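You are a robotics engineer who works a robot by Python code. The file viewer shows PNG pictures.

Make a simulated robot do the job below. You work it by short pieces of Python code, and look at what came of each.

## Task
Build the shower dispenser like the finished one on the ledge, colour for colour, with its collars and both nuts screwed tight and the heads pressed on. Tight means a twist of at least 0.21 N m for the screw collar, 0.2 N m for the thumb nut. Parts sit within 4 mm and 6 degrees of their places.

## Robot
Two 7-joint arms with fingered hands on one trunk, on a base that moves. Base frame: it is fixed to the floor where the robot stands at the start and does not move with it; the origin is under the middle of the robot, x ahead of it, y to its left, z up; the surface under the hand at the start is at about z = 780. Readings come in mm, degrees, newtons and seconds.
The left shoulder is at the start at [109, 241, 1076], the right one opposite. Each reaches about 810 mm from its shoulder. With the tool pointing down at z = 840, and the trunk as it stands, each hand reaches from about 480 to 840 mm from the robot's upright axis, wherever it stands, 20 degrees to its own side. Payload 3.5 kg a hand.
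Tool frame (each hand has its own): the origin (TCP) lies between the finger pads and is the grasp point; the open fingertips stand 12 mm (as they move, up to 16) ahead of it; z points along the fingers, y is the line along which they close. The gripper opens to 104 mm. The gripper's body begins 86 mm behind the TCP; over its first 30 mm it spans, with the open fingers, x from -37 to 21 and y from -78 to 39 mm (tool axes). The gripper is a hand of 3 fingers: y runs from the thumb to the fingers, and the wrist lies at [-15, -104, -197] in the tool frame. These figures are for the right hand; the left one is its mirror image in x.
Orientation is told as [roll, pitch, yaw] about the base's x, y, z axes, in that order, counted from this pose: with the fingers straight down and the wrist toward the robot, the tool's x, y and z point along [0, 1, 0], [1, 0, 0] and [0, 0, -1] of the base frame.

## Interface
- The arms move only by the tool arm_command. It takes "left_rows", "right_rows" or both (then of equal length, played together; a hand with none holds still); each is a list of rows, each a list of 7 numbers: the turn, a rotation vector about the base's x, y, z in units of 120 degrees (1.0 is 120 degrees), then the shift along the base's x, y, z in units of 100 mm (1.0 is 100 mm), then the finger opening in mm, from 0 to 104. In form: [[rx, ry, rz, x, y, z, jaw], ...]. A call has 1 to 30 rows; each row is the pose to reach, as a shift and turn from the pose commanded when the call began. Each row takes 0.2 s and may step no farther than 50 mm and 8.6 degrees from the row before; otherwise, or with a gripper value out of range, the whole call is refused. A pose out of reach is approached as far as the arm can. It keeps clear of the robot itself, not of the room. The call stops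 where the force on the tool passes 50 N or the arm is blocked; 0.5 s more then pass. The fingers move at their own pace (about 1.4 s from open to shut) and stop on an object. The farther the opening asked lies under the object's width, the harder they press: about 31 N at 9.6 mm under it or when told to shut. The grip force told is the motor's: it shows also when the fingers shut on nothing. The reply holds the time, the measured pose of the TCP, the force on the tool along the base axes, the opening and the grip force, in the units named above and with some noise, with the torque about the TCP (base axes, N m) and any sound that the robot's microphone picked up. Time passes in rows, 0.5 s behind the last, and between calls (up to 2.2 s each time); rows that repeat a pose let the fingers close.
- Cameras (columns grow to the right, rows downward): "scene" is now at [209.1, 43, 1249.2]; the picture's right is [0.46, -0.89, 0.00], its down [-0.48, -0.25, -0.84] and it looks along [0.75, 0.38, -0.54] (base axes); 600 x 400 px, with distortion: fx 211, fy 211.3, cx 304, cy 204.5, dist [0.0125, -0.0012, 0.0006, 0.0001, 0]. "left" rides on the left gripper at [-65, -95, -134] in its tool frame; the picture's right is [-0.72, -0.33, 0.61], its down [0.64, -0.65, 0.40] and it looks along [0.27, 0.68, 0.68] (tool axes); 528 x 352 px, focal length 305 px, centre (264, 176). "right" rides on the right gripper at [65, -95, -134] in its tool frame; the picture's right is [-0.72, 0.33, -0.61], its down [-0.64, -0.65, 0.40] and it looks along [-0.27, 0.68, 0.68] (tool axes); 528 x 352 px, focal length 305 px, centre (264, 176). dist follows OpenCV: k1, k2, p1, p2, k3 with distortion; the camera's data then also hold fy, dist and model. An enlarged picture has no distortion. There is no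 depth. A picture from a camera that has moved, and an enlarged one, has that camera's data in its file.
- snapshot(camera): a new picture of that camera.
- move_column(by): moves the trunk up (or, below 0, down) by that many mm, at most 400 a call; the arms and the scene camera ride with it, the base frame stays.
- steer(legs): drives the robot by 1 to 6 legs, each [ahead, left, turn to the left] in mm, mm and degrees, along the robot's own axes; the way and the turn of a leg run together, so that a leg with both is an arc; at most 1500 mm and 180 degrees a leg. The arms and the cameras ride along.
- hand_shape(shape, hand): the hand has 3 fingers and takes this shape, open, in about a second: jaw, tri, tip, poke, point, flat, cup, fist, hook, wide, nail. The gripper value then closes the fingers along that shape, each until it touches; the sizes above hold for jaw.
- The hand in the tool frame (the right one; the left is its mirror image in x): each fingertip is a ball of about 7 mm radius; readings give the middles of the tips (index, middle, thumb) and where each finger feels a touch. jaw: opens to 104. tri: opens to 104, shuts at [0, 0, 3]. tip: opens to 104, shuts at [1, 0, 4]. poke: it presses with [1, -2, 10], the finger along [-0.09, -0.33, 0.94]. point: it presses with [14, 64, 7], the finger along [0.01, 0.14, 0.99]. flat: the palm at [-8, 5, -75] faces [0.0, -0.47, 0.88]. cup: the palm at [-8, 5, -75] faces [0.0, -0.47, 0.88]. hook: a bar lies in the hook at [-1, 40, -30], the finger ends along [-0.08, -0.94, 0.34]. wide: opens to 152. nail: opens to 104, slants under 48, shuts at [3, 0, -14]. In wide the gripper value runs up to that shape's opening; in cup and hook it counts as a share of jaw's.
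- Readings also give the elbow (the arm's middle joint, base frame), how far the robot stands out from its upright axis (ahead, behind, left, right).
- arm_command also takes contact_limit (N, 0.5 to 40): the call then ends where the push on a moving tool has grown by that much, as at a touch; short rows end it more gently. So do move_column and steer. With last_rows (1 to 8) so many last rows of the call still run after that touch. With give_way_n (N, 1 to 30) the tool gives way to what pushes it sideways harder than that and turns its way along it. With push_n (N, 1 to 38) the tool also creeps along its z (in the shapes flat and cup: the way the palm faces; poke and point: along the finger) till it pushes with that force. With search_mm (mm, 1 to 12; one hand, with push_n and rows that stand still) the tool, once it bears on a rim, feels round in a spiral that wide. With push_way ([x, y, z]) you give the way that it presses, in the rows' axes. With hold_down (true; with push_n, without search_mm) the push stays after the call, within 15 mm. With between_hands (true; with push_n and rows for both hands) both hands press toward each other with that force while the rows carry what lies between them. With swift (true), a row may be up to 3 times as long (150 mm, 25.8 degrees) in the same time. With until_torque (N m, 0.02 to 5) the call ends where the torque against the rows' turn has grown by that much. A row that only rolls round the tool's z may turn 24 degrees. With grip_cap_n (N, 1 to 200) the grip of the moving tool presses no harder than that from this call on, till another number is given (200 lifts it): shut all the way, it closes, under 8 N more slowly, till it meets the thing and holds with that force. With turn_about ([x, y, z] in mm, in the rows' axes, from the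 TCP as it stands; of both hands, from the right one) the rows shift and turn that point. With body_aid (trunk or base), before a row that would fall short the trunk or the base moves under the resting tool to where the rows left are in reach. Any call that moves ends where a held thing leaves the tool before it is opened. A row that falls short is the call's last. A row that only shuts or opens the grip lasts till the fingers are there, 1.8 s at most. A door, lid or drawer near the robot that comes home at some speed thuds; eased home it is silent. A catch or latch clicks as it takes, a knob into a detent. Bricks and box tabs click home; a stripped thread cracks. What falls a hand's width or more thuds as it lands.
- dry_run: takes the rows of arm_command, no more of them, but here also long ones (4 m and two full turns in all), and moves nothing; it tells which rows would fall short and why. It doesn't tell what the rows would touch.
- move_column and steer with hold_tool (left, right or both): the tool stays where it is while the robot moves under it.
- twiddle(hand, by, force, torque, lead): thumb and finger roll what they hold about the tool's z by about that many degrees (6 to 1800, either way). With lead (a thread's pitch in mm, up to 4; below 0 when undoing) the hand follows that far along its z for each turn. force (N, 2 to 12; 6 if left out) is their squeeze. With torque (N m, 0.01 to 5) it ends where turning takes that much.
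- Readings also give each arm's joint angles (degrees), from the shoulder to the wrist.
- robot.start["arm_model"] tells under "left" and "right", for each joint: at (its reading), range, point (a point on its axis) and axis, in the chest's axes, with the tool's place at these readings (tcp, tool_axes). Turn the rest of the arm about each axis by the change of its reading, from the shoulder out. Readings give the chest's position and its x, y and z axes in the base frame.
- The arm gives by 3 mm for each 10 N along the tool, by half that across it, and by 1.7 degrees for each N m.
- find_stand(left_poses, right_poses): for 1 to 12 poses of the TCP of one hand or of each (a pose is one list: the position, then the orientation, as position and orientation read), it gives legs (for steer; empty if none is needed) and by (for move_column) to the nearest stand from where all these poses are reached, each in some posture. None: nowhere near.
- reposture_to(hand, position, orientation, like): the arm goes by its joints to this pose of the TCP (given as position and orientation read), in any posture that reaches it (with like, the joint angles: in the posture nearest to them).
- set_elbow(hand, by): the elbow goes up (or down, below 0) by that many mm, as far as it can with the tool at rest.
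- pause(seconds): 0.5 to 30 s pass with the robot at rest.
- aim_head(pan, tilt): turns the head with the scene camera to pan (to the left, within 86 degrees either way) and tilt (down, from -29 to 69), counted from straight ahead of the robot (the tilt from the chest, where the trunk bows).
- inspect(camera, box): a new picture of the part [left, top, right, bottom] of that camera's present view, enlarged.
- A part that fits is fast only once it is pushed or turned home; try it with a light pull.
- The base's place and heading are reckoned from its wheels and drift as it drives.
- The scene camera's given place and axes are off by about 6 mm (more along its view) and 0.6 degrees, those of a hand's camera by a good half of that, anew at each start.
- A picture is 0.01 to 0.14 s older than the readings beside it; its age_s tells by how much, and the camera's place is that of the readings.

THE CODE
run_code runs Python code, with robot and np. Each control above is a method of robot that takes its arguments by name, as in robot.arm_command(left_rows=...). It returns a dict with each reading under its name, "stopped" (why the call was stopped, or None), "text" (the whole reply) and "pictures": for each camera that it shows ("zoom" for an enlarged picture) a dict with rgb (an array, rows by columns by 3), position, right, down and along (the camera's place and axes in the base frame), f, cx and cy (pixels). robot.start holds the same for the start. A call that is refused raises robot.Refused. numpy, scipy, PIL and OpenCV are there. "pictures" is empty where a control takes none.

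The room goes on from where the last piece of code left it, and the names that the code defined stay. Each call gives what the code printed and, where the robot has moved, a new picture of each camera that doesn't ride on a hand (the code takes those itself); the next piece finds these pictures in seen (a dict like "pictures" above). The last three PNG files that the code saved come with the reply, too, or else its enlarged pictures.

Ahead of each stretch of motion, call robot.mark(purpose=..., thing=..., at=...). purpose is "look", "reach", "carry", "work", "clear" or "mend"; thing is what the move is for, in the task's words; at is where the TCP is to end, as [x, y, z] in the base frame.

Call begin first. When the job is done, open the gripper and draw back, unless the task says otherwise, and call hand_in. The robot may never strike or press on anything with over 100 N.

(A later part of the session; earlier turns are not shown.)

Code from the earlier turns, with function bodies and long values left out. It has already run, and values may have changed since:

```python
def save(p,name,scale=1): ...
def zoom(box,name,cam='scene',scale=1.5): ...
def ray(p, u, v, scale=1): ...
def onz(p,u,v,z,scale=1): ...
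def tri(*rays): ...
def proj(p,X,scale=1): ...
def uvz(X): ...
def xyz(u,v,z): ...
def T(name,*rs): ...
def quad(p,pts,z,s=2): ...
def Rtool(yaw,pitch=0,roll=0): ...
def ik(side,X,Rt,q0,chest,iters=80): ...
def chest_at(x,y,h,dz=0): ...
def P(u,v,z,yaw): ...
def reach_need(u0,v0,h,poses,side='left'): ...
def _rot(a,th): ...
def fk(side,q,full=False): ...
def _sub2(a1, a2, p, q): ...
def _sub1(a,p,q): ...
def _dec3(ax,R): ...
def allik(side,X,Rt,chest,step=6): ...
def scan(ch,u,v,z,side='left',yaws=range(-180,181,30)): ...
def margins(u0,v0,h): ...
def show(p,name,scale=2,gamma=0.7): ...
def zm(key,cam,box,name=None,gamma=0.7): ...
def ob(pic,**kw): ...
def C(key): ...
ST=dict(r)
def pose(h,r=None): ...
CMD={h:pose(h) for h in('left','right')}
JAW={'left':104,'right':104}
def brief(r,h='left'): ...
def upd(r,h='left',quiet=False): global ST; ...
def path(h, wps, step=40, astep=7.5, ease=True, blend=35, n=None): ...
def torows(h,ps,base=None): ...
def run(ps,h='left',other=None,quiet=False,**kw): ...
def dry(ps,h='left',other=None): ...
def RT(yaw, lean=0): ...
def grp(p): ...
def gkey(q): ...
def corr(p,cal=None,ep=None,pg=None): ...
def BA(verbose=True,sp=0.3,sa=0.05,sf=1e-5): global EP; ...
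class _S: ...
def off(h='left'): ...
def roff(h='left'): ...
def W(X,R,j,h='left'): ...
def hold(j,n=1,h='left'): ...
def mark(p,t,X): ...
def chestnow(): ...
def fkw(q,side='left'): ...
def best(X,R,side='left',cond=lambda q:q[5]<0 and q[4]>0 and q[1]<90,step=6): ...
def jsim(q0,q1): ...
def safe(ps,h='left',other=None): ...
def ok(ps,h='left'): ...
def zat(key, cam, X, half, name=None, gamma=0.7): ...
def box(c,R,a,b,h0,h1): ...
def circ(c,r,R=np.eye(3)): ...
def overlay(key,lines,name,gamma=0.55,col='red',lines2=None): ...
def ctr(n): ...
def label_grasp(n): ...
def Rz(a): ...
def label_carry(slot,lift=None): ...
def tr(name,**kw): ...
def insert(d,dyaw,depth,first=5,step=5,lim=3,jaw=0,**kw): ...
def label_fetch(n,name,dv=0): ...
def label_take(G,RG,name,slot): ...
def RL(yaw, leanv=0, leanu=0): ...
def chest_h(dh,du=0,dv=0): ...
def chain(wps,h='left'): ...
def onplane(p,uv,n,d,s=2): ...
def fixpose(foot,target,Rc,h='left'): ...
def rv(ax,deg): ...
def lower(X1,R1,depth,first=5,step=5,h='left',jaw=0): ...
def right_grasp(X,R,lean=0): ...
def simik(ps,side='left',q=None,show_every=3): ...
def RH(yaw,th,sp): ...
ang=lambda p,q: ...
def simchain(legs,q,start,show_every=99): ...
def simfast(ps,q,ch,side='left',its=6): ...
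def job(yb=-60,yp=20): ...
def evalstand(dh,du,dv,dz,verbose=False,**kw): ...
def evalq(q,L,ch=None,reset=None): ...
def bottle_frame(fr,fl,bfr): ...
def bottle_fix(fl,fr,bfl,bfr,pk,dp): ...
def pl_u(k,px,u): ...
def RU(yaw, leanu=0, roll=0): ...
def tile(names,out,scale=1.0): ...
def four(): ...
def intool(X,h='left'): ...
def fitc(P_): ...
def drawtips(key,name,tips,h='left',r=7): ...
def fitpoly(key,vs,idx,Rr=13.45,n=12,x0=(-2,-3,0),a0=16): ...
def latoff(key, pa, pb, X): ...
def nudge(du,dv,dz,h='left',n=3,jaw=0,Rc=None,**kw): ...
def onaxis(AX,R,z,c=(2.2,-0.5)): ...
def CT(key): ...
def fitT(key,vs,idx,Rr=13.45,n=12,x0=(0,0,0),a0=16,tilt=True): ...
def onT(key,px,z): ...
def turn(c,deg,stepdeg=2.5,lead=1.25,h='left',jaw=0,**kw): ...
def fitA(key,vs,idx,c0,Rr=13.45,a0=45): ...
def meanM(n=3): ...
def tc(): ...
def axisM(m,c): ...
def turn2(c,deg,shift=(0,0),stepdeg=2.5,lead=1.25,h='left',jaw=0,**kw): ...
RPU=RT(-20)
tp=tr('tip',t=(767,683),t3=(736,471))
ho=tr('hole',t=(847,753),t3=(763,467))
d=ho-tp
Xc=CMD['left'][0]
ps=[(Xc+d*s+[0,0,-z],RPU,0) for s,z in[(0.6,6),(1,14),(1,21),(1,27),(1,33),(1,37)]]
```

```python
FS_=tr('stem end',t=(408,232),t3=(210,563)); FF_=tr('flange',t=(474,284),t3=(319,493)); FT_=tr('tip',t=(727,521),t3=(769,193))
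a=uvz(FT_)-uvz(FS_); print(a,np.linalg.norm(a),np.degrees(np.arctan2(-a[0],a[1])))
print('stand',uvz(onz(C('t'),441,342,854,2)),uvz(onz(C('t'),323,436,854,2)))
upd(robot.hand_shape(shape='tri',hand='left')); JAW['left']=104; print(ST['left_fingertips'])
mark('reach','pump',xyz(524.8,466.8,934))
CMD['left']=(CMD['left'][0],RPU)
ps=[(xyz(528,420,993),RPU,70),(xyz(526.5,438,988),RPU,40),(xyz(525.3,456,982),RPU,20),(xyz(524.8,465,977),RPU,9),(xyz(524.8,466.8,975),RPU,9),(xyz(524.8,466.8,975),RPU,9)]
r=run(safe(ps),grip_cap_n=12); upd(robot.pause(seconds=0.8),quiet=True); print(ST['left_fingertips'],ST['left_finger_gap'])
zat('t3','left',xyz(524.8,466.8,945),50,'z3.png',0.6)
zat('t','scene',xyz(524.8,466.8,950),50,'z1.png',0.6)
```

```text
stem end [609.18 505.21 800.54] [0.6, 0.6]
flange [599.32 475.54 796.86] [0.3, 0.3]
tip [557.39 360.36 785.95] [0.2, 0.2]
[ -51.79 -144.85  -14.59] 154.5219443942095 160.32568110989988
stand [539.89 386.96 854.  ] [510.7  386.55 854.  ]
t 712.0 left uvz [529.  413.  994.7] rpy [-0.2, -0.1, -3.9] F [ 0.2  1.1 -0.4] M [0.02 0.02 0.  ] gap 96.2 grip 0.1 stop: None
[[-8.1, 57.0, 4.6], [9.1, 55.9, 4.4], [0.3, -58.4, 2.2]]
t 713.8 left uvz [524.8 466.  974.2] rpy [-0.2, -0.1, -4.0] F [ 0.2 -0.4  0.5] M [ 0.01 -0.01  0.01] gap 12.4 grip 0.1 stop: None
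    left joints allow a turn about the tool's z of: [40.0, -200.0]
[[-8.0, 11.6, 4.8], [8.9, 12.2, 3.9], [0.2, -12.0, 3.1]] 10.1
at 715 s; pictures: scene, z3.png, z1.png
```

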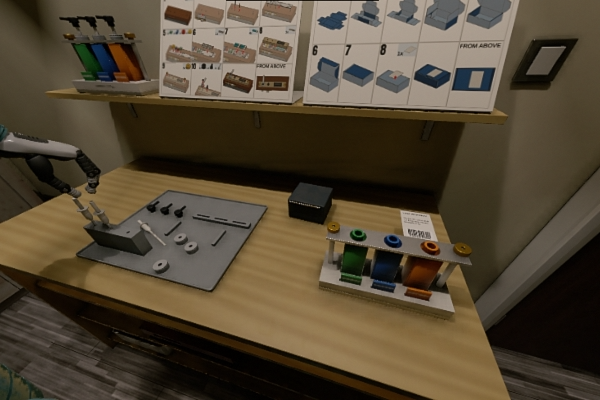

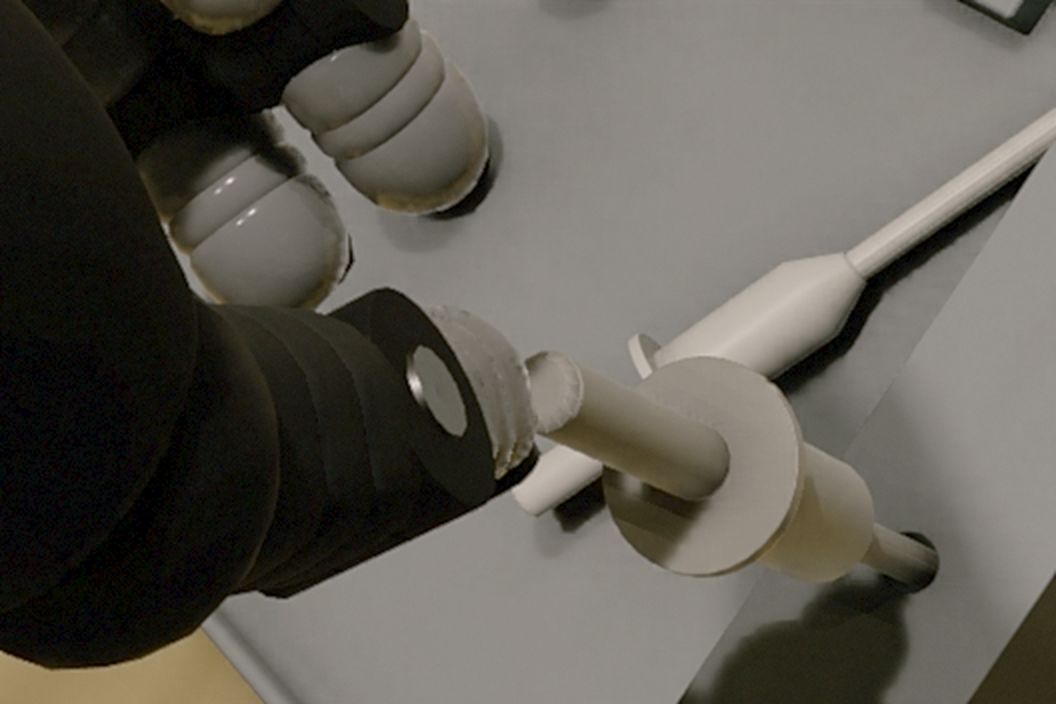

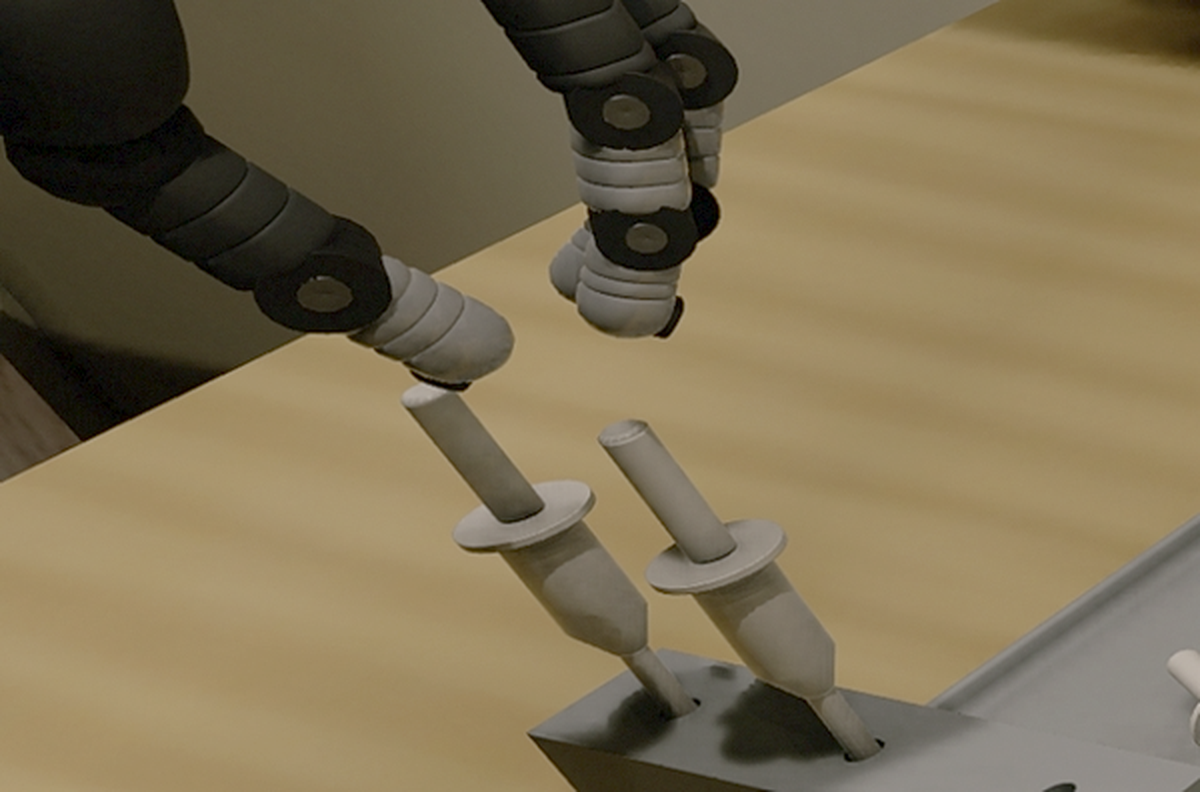

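```python
fl=tr('flange',t3=(701,464),t=(716,554)); 
def width(key,pa,pb,X):
    c=C(key); da=ray(c,*pa,2)[1]; db=ray(c,*pb,2)[1]; return np.linalg.norm(X-c['position'])*np.arccos(da@db/np.linalg.norm(da)/np.linalg.norm(db))
print('flange',width('t3',(671,361),(745,570),fl), 'body',width('t3',(851,464),(790,576),fl-[0,0,22]))
print('lying: body',width('t3',(785,262),(823,342),FF_+(FT_-FF_)*0.17),'len body',width('t3',(650,355),(802,300),FF_))
zat('n','scene',xyz(600,-220,927),100,'z1.png',0.6)
zat('n2','right',xyz(600,-288,927),30,'z2.png',0.6)
```

```text
flange [525.06 469.35 908.02] [0.8, 0.8]
flange 22.459527601780845 body 14.331646389623696
lying: body 14.182280292958893 len body 27.089992605133503
at 718 s; pictures: z1.png, z2.png
```

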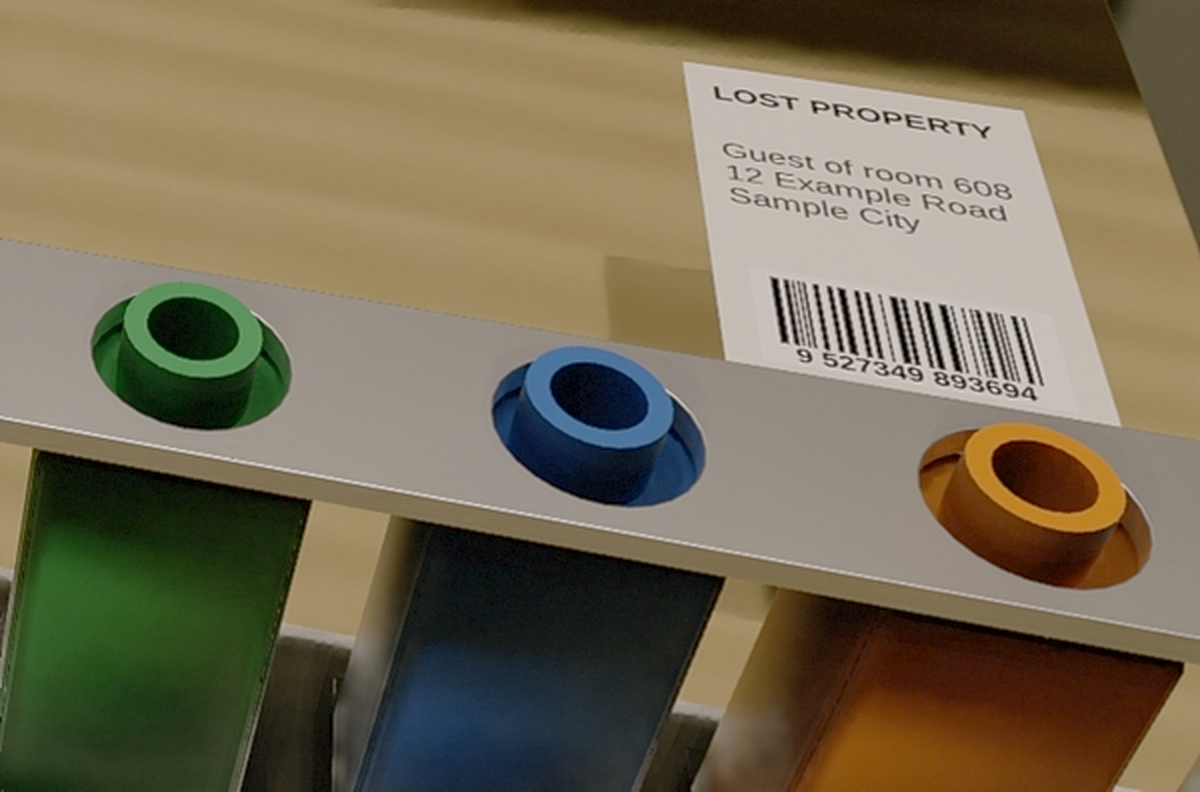

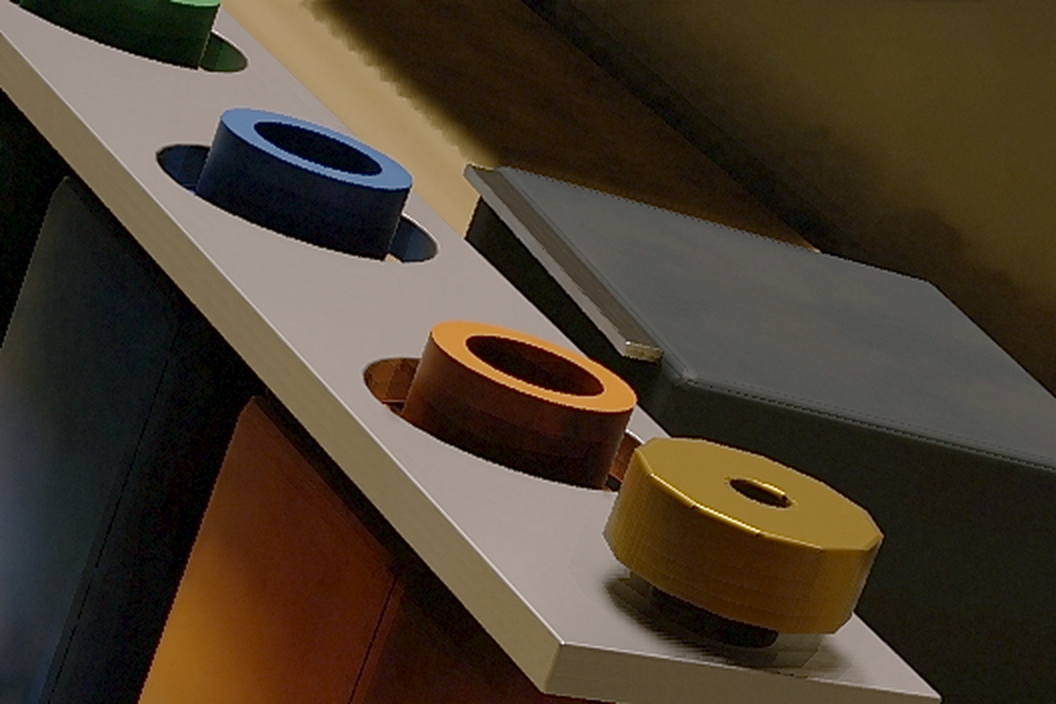

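```python
no=tr('orange',n=(1045,476),n2=(535,366)); nb=tr('blue',n=(599,396),n2=(317,148))
print('neck',width('n2',(430,338),(637,398),no),width('n2',(467,347),(603,386),no), uvz(onz(C('n'),194,328,927,2)))
c=onT('t3',(701,464),pose('left')[0][2]-908.5); print(c)
Rm=pose('left')[1]
d=Rm@np.array([c[0]-0.4,c[1]-1.0,0]); Xc=CMD['left'][0]; P1=Xc+d; P1[2]=Xc[2]-(pose('left')[0][2]-902)
ps=[(P1+[0,0,z],RPU,j) for z,j in[(70,24),(62,32),(48,32),(32,32),(18,32),(8,32),(2,32),(0,32)]]
r=run(safe(ps))
print(ST['left_fingertips'])
zat('t3','left',xyz(525,468,905),35,'z3.png',0.6)
zat('t','scene',xyz(525,468,905),35,'z1.png',0.6)
```

```text
orange [ 601.23 -288.36  925.75] [0.1, 0.1]
blue [ 600.77 -219.63  925.87] [0.2, 0.2]
neck 23.318973459452568 15.312019369216301 [ 598.48 -152.68  927.  ]
[ 1.57 -2.4  65.7 ]
t 722.2 left uvz [521.6 469.  903.2] rpy [-0.2, -0.1, -4.0] F [ 0.8 -0.   0.5] M [-0.02 -0.02  0.02] gap 32.8 grip 0.1 stop: None
    left joints allow a turn about the tool's z of: [60.0, -150.0]
[[-9.1, 23.1, 4.2], [7.7, 22.4, 4.1], [-0.4, -24.3, 3.4]]
at 723 s; pictures: scene, z3.png, z1.png
```

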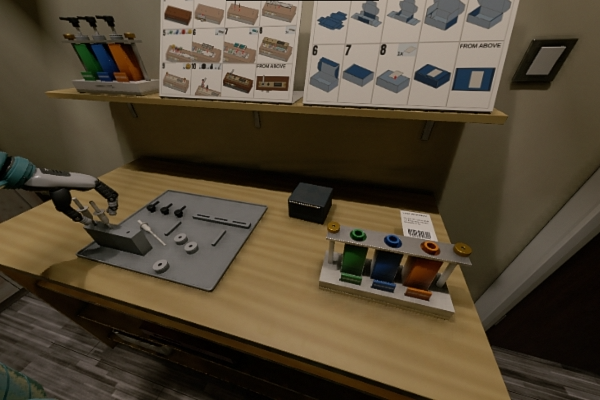

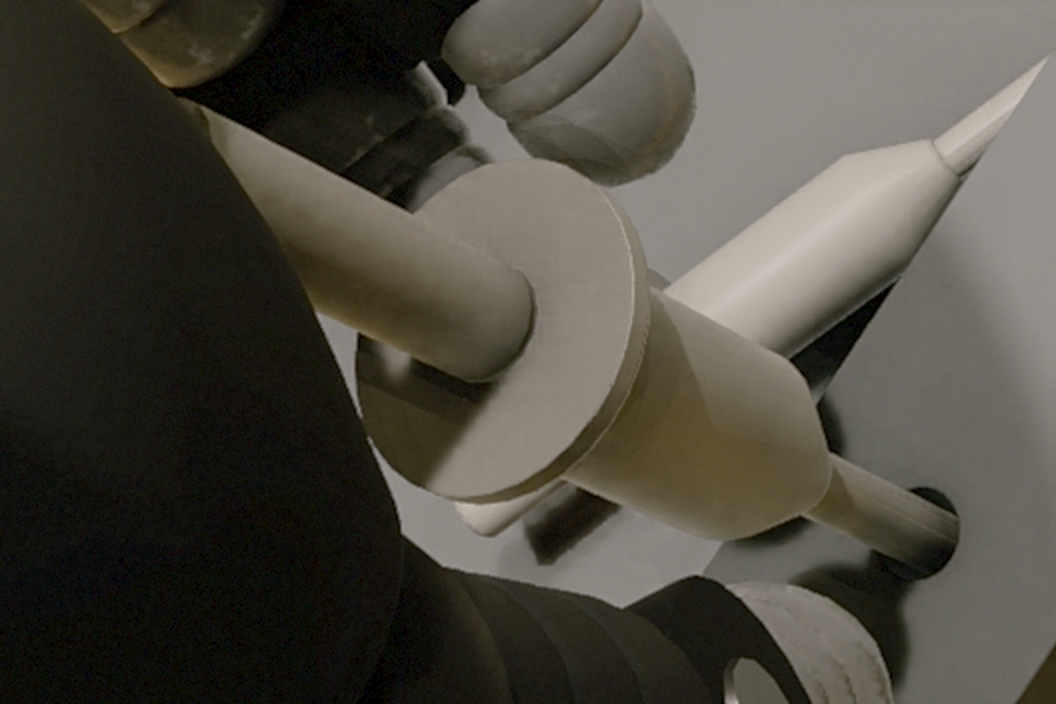

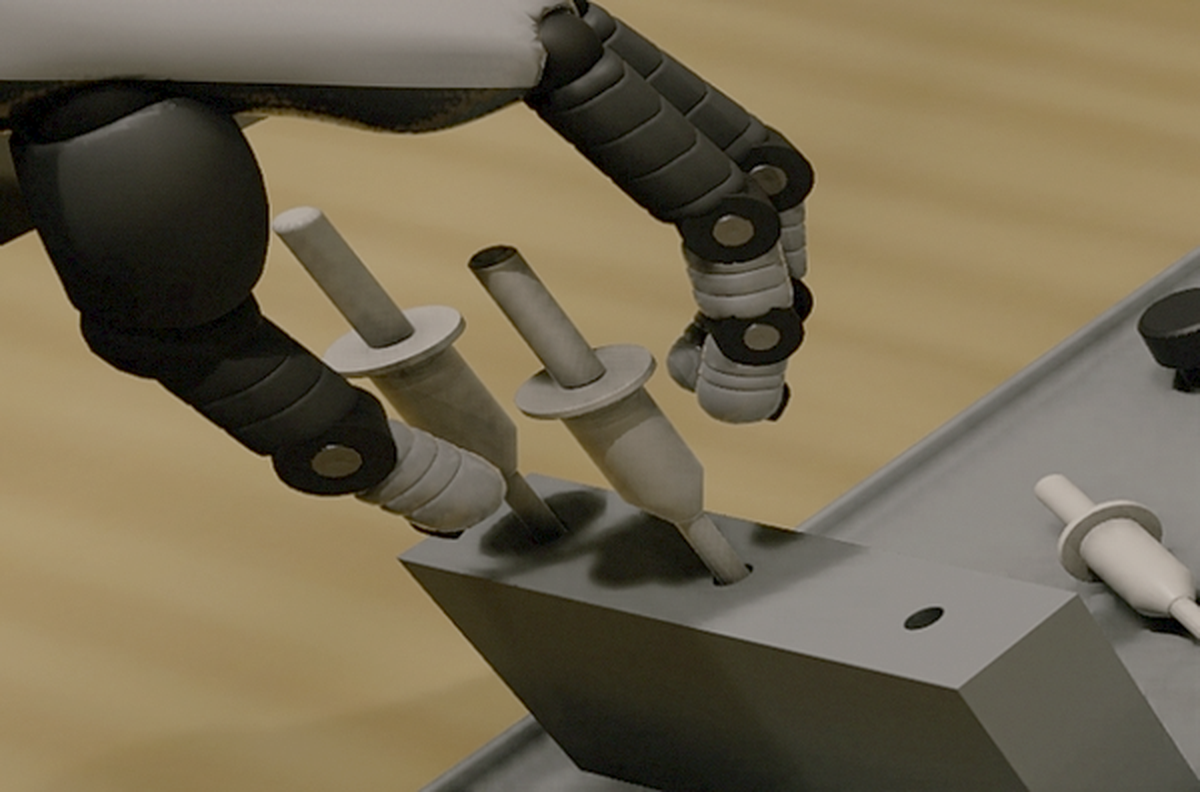

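```python
c=onT('t3',(496,328),pose('left')[0][2]-908.5); print(c); tr('flange',t3=(496,328),t=(585,379))
dt=np.array([c[0]-0.0,c[1]-1.0,1.2]); assert np.abs(dt).max()<4
X1=CMD['left'][0]+RPU@dt
r=run(safe([(X1,RPU,j) for j in (24,17,12,8.5,5,5,5)]),grip_cap_n=8)
print(ST['left_fingertips'])
zat('t3','left',xyz(525,468,905),35,'z3.png',0.6)
zat('t','scene',xyz(525,468,905),35,'z1.png',0.6)
```

```text
[ 0.88  2.28 -5.3 ]
flange [524.9  467.51 909.36] [0.2, 0.2]
t 727.5 left uvz [522.1 467.6 902.5] rpy [-0.2, -0.2, -4.0] F [0.6 0.4 0.6] M [-0.04 -0.05  0.  ] gap 12.9 grip 8.0 stop: None
    left_mean force: [0.28, -0.01, 0.1]
    left_touch: [[-5.0, 7.2, 2.9], [4.7, 6.8, 2.3], [0.1, -7.0, -2.8]]
    right_mean force: [0.17, 0.03, -0.13]
    left joints allow a turn about the tool's z of: [50.0, -150.0]
[[-9.0, 11.0, 4.4], [9.1, 11.3, 2.9], [-0.3, -11.4, 2.0]]
at 728 s; pictures: scene, z3.png, z1.png
```

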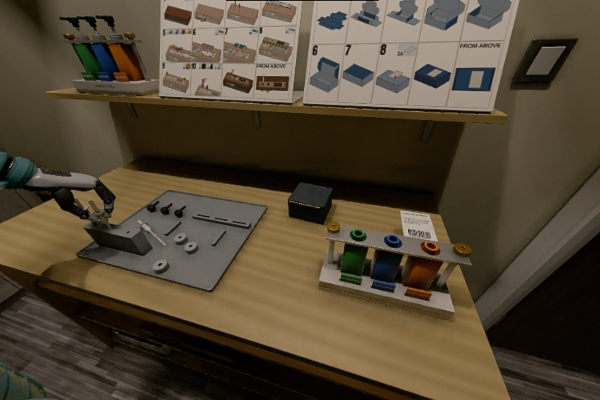

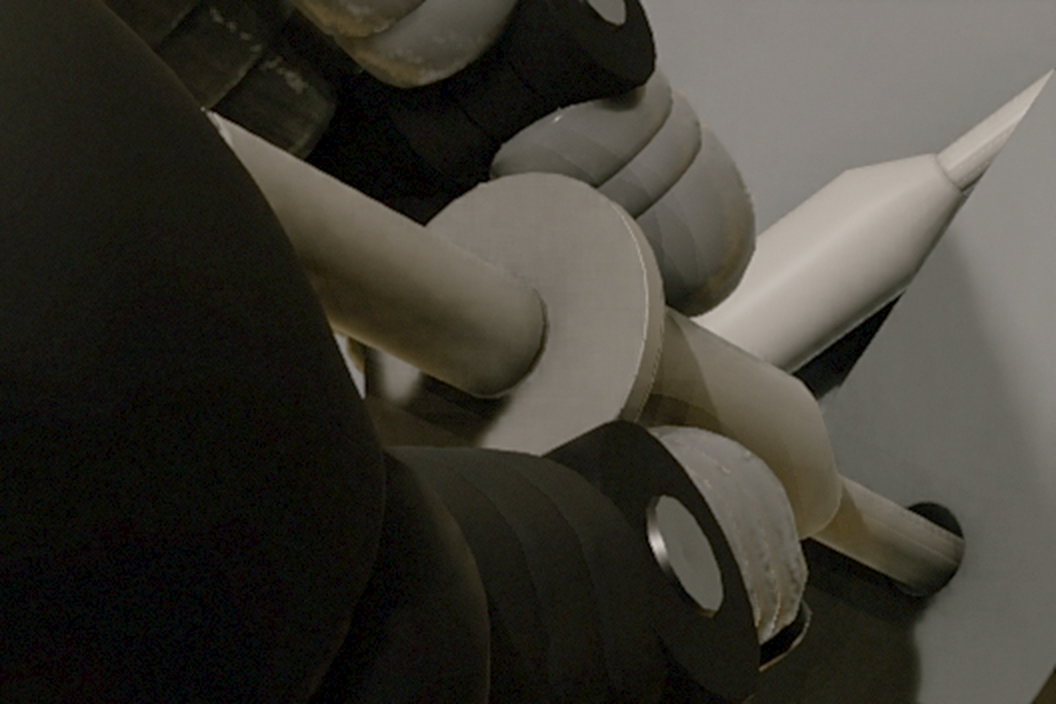

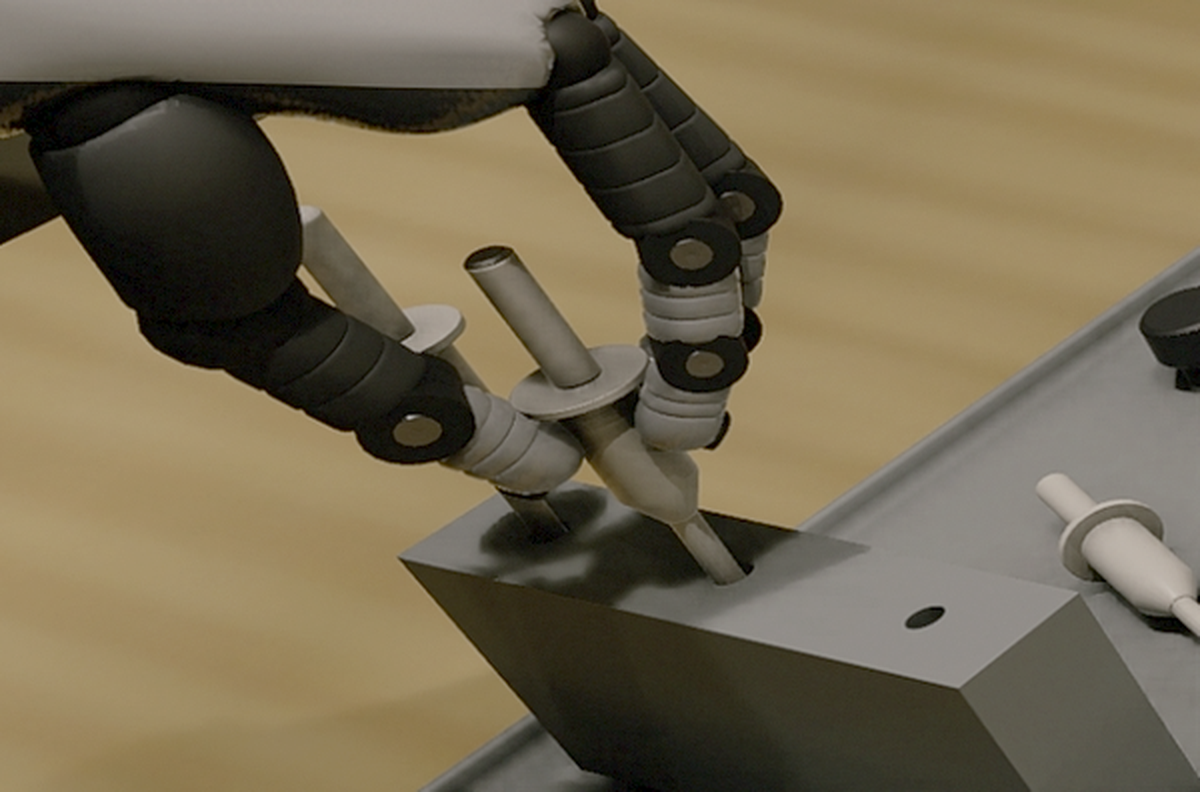

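```python
p=zm('a','scene',None,'z1.png',0.8)
p=zm('b','left',None,'z2.png',0.8)
p=zm('c','right',None,'z3.png',0.8)
```

```text
at 732 s; pictures: z1.png, z2.png, z3.png
```

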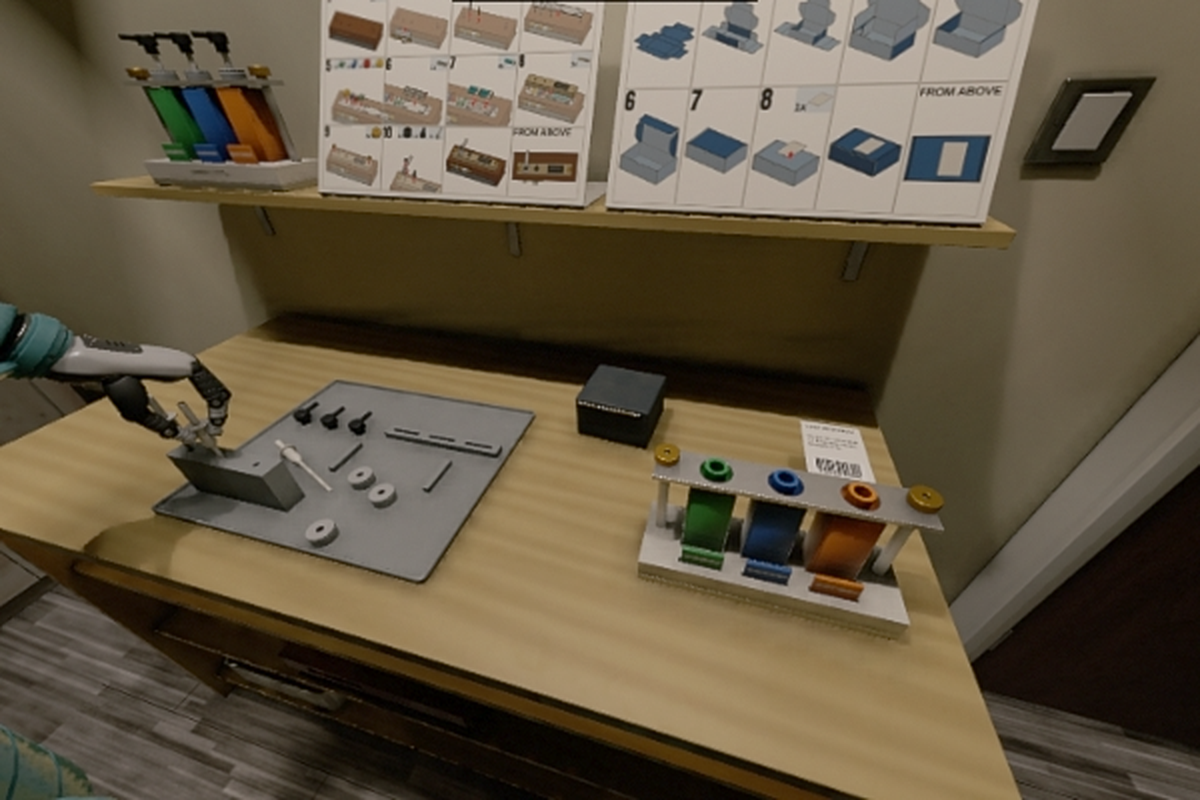

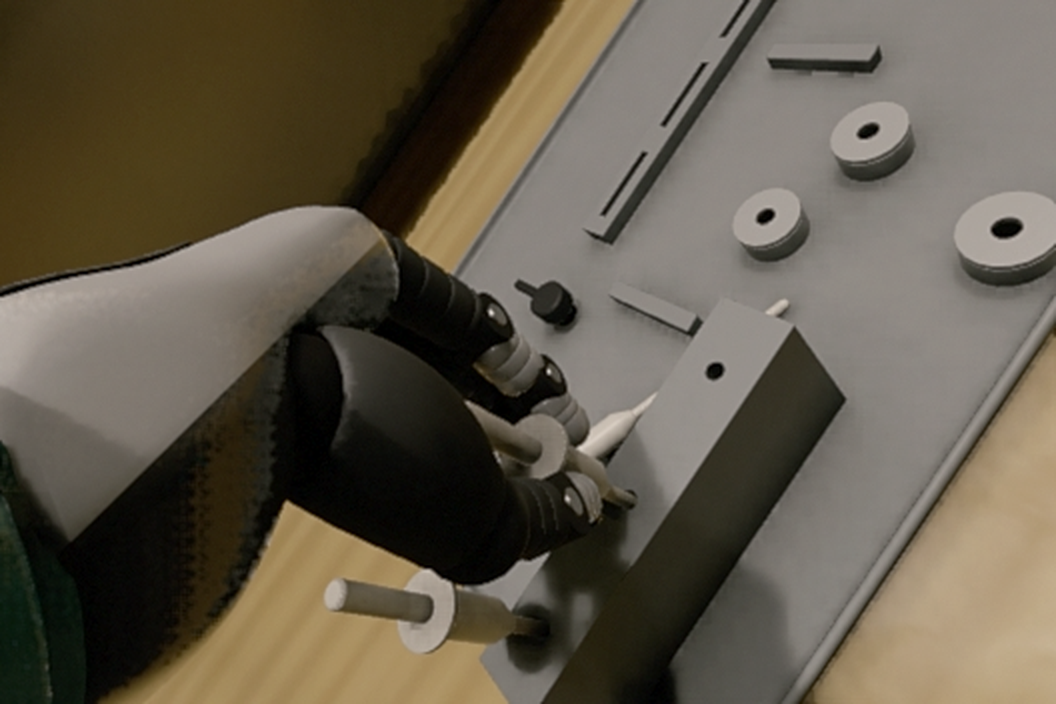

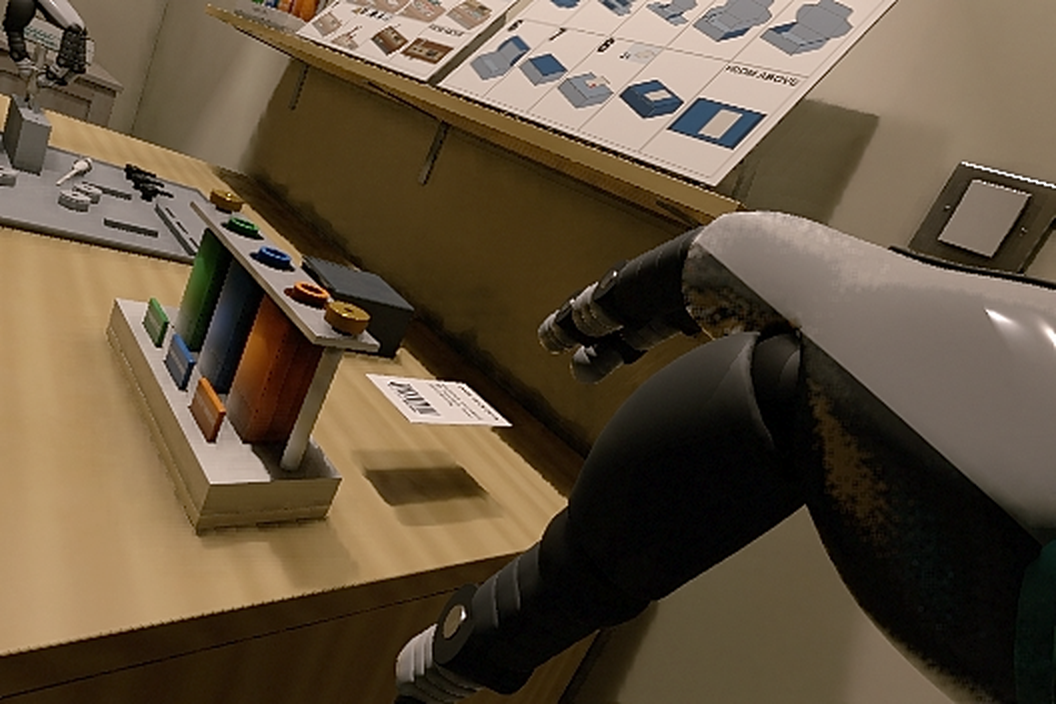

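```python
print(uvz(CMD['left'][0]))
NECK={'g':xyz(598.5,-152.5,926),'b':xyz(600.8,-219.6,926),'o':xyz(601.2,-288.4,926)}
X0=CMD['left'][0]
for yw in (-20,-45,-60,-75):
    R1=RT(yw)
    print(yw)
    chain([(X0+[0,0,90],RPU),(xyz(560,250,1060),RT(-25)),(xyz(590,0,1070),R1),(xyz(601,-288,1065),R1),(xyz(601,-288,1000),R1),(xyz(601,-288,940),R1)])
ps=path('left',[(X0+[0,0,100],RPU,5),(xyz(560,250,1060),RT(-25),5),(xyz(590,0,1070),RT(-45),5),(xyz(601,-288,1065),RT(-45),5),(xyz(601,-288,940),RT(-45),5)],step=40)
print(len(ps)); simik(ps)
```

```text
[523.52 469.47 901.6 ]
-20
every row is in reach
-45
every row is in reach
-60
every row is in reach
-75
every row is in reach
27
0 [101. 115. -80.  76. 117. -70. -47.] elbow [ 190.  380. 1083.] wrist [ 431.  519. 1114.] err 0
3 [ 97. 112. -60.  79. 111. -83. -36.] elbow [ 202.  380. 1099.] wrist [ 436.  489. 1207.] err 0
6 [ 95. 111. -52.  99. 109. -82. -15.] elbow [ 211.  380. 1103.] wrist [ 457.  382. 1237.] err 0
9 [ 93.  98. -42. 111. 104. -87.   4.] elbow [ 272.  376. 1098.] wrist [ 479.  277. 1259.] err 0
12 [ 96.  78. -39. 116.  97. -93.  16.] elbow [ 369.  341. 1082.] wrist [ 504.  175. 1263.] err 0
15 [102.  57. -45. 114.  90. -97.  25.] elbow [ 454.  267. 1083.] wrist [ 527.   69. 1267.] err 0
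18 [107.  37. -53. 108.  80. -97.  35.] elbow [ 503.  176. 1097.] wrist [ 532.  -47. 1265.] err 0
21 [110.  18. -60.  92.  72. -94.  39.] elbow [ 517.   75. 1116.] wrist [ 536. -163. 1263.] err 0
24 [102.  15. -67.  94.  62. -86.  43.] elbow [ 519.   55. 1069.] wrist [ 538. -203. 1174.] err 0
26 [ 98.  16. -69.  96.  59. -83.  44.] elbow [ 519.   61. 1048.] wrist [ 538. -203. 1137.] err 0
at 734 s; pictures: scene
```

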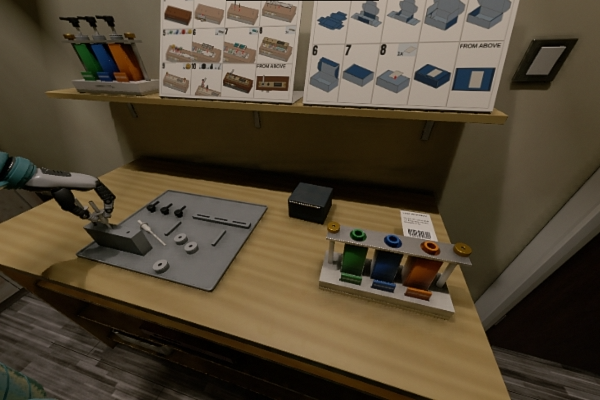

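```python
mark('carry','pump',xyz(601,-288,945))
X0=CMD['left'][0].copy()
r=run(safe([(X0+[0,0,dz],RPU,5) for dz in (3,9,18,30,44,60,76,90,100,105)]))
print(ST['left_fingertips'])
X=pose('left')[0]
zat('t','scene',X-[0,0,50],120,'z1.png')
zm('t3','left',[180,130,420,290],'z2.png')
```

```text
t 736.3 left uvz [ 524.1  467.7 1006.4] rpy [-0.2, -0.1, -4.0] F [-0.1 -0.5  0.1] M [ 0.03  0.02 -0.01] gap 9.4 grip 7.8 stop: None
    left_touch: [[-5.2, 7.9, 0.6], [4.9, 6.7, 3.4], [0.1, -7.6, 0.2]]
    left joints allow a turn about the tool's z of: [30.0, -190.0]
[[-8.1, 10.2, 4.3], [9.1, 10.4, 2.7], [-0.3, -10.5, 2.4]]
at 737 s; pictures: scene, z1.png, z2.png
```

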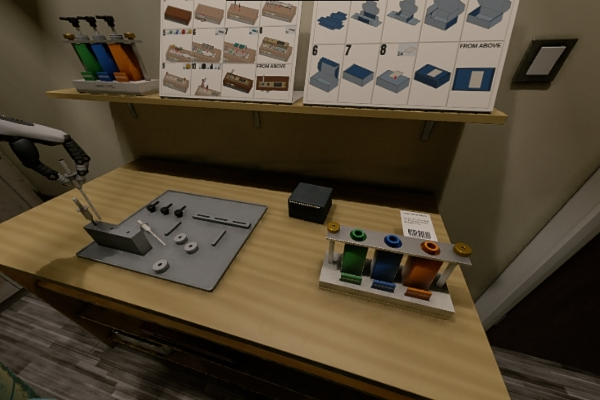

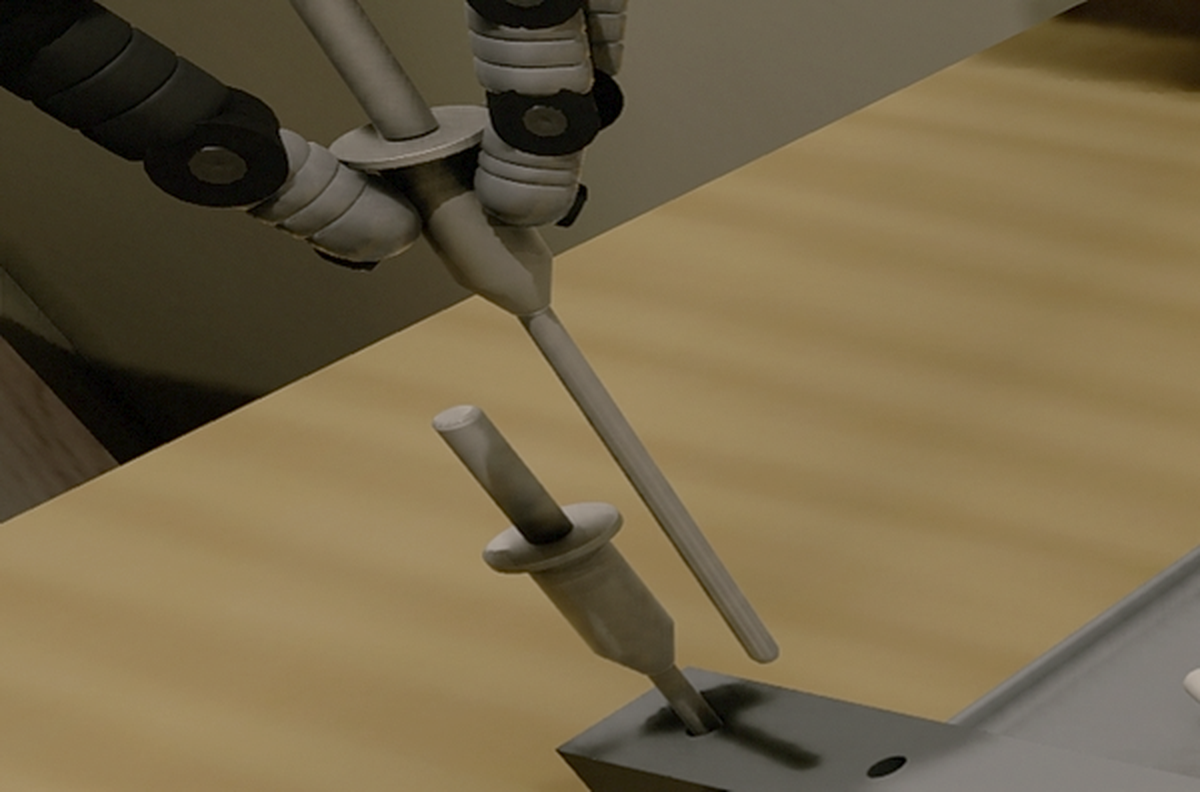

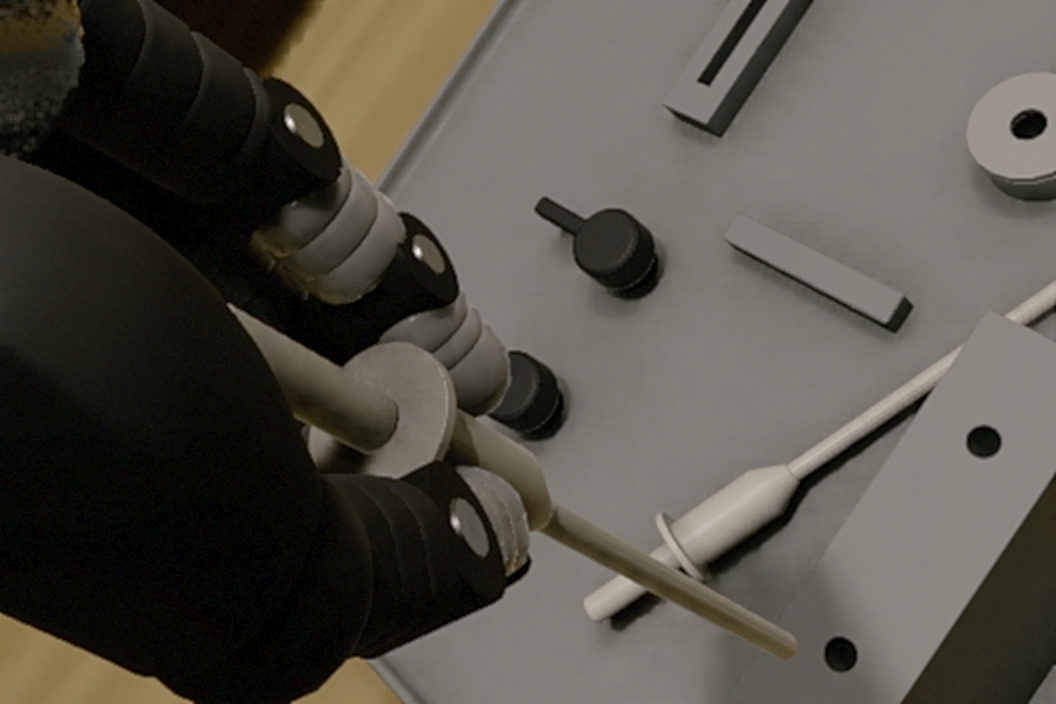

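```python
Xt=tr('tip',t=(764,654),t3=(787,646))
Xf=tr('stem base',t=(410,130),t3=(378,425))
X,R=pose('left'); print('tool',(R.T@(Xt-X)).round(1),(R.T@(Xf-X)).round(1))
print(onT('t3',(787,646),115).round(1))
```

```text
tip [520.69 470.82 889.9 ] [0.3, 0.3]
stem base [ 526.31  468.38 1014.99] [0.1, 0.1]
tool [  2.1  -4.5 116.5] [ 1.4  1.8 -8.6]
[ -0.2  -6.9 115. ]
at 737 s; pictures: none, as the robot has not moved
```

```python
RB=RT(-45)
tipT=np.array([1.2,-5.5,116.])
Xe=NECK['o']+[0,0,9]-RB@tipT
print(uvz(Xe))
mark('carry','pump',Xe-[0,0,108])
ps=path('left',[(xyz(545,330,1055),RT(-25),5),(xyz(590,0,1075),RT(-42),5),(Xe+[0,0,22],RB,5),(Xe,RB,5)],step=36,blend=30)
print(len(ps))
r=run(safe(ps))
print(ST['left_fingertips'])
P=NECK['o']+[0,0,10]
zat('t','scene',P,45,'z1.png'); zat('t2','right',P,45,'z2.png'); zat('t3','left',P,45,'z3.png')
```

```text
[ 604.24 -293.14 1051.  ]
24
t 742.5 left uvz [ 603.9 -293.7 1051.8] rpy [-0.2, -0.2, -29.0] F [ 0.3 -1.  -0.6] M [ 0.02 -0.02  0.04] gap 9.9 grip 8.1 stop: None
    left_touch: [[-4.5, 5.9, 3.8], [6.1, 6.3, 3.1], [1.1, -5.8, 1.6]]
    left joints allow a turn about the tool's z of: [80.0, -90.0]
[[-7.9, 9.4, 2.8], [9.1, 10.4, 2.7], [0.9, -12.4, 2.0]]
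at 744 s; pictures: scene, z1.png, z2.png, z3.png
```

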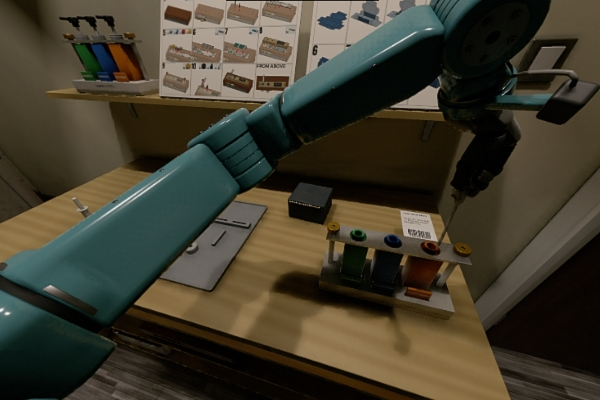

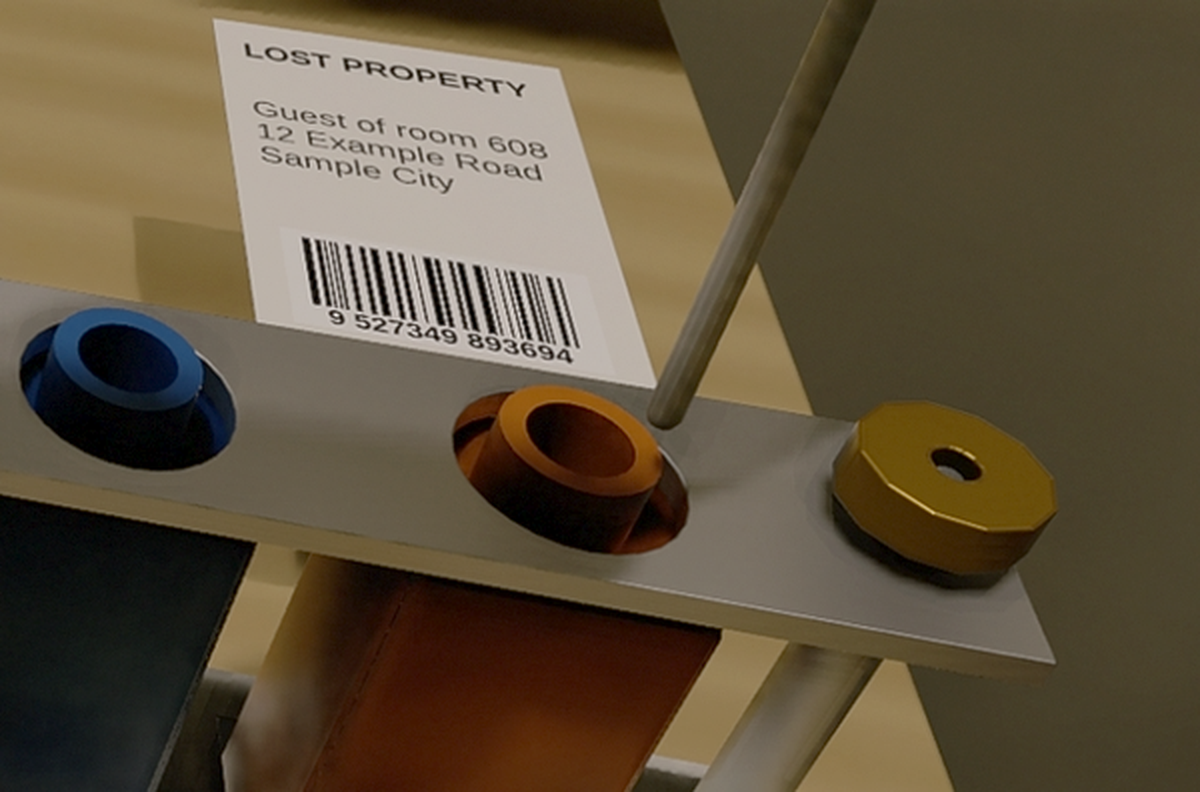

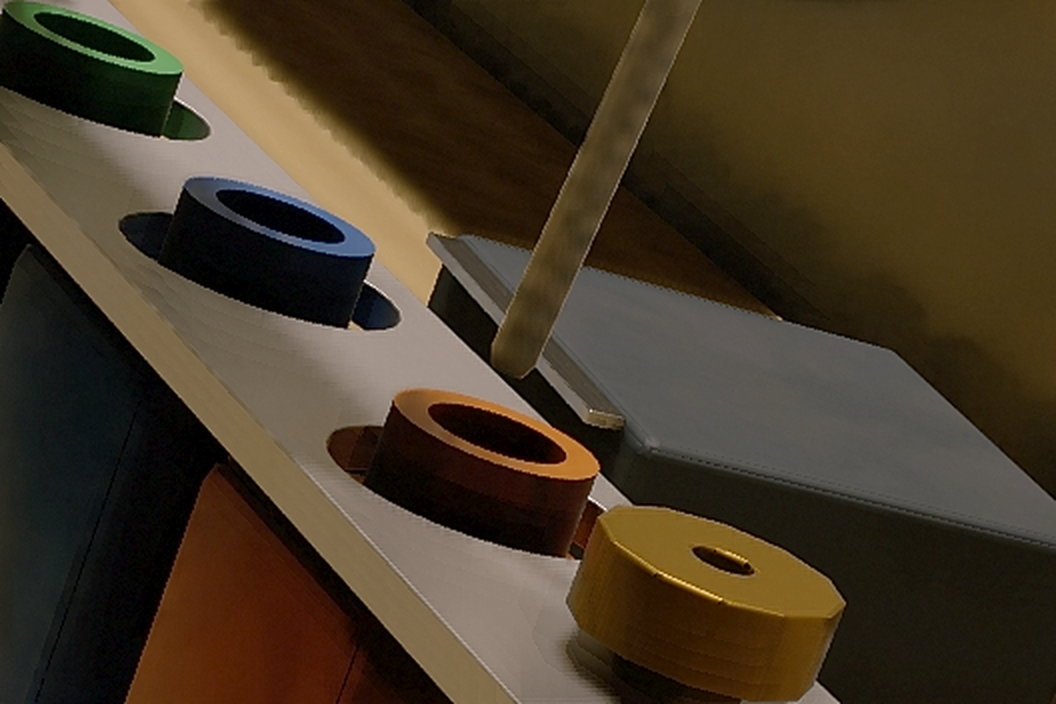

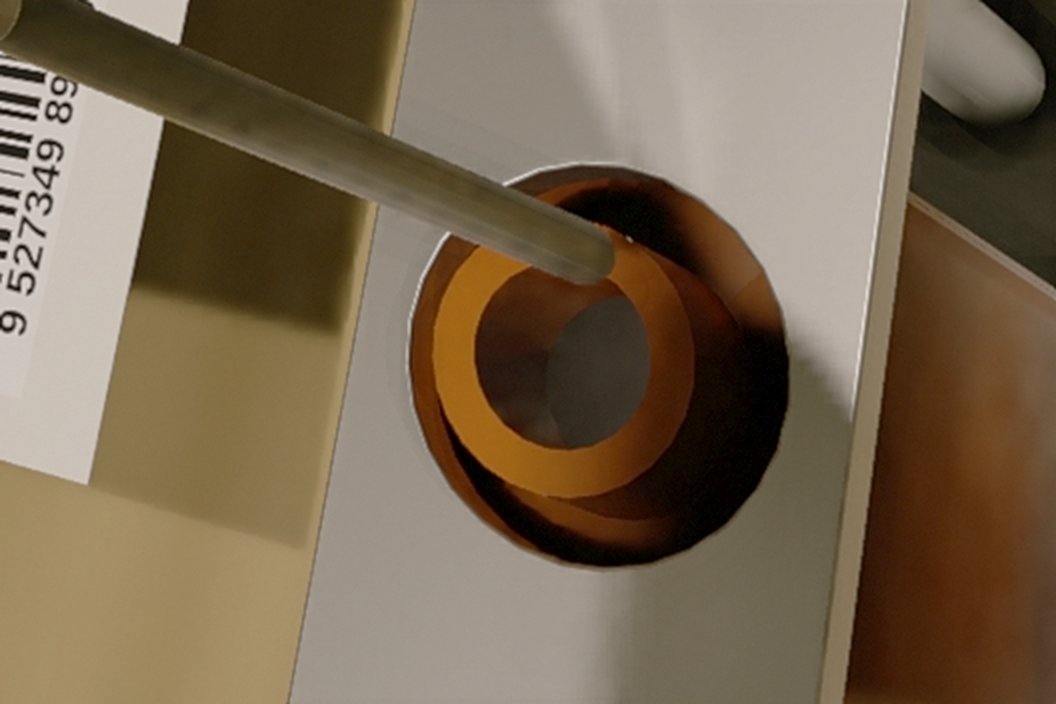

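```python
Xt=tr('tip',t=(665,417),t2=(511,364),t3=(588,256))
Xn=tr('neck',t=(580,440),t2=(496,434),t3=(562,361))
print('neck-tip',uvz(Xn-Xt).round(1))
X,R=pose('left'); print('tool',(R.T@(Xt-X)).round(1))
Xb=tr('blue neck',t=(126,358),t2=(279,216))
```

```text
tip [ 596.55 -296.32  937.17] [0.8, 1.2, 1.0]
neck [ 601.63 -288.56  925.67] [0.4, 0.7, 1.0]
neck-tip [  5.1   7.8 -11.5]
tool [ -6.7  -3.7 114.6]
blue neck [ 600.84 -219.28  925.72] [0.1, 0.1]
at 744 s; pictures: none, as the robot has not moved
```

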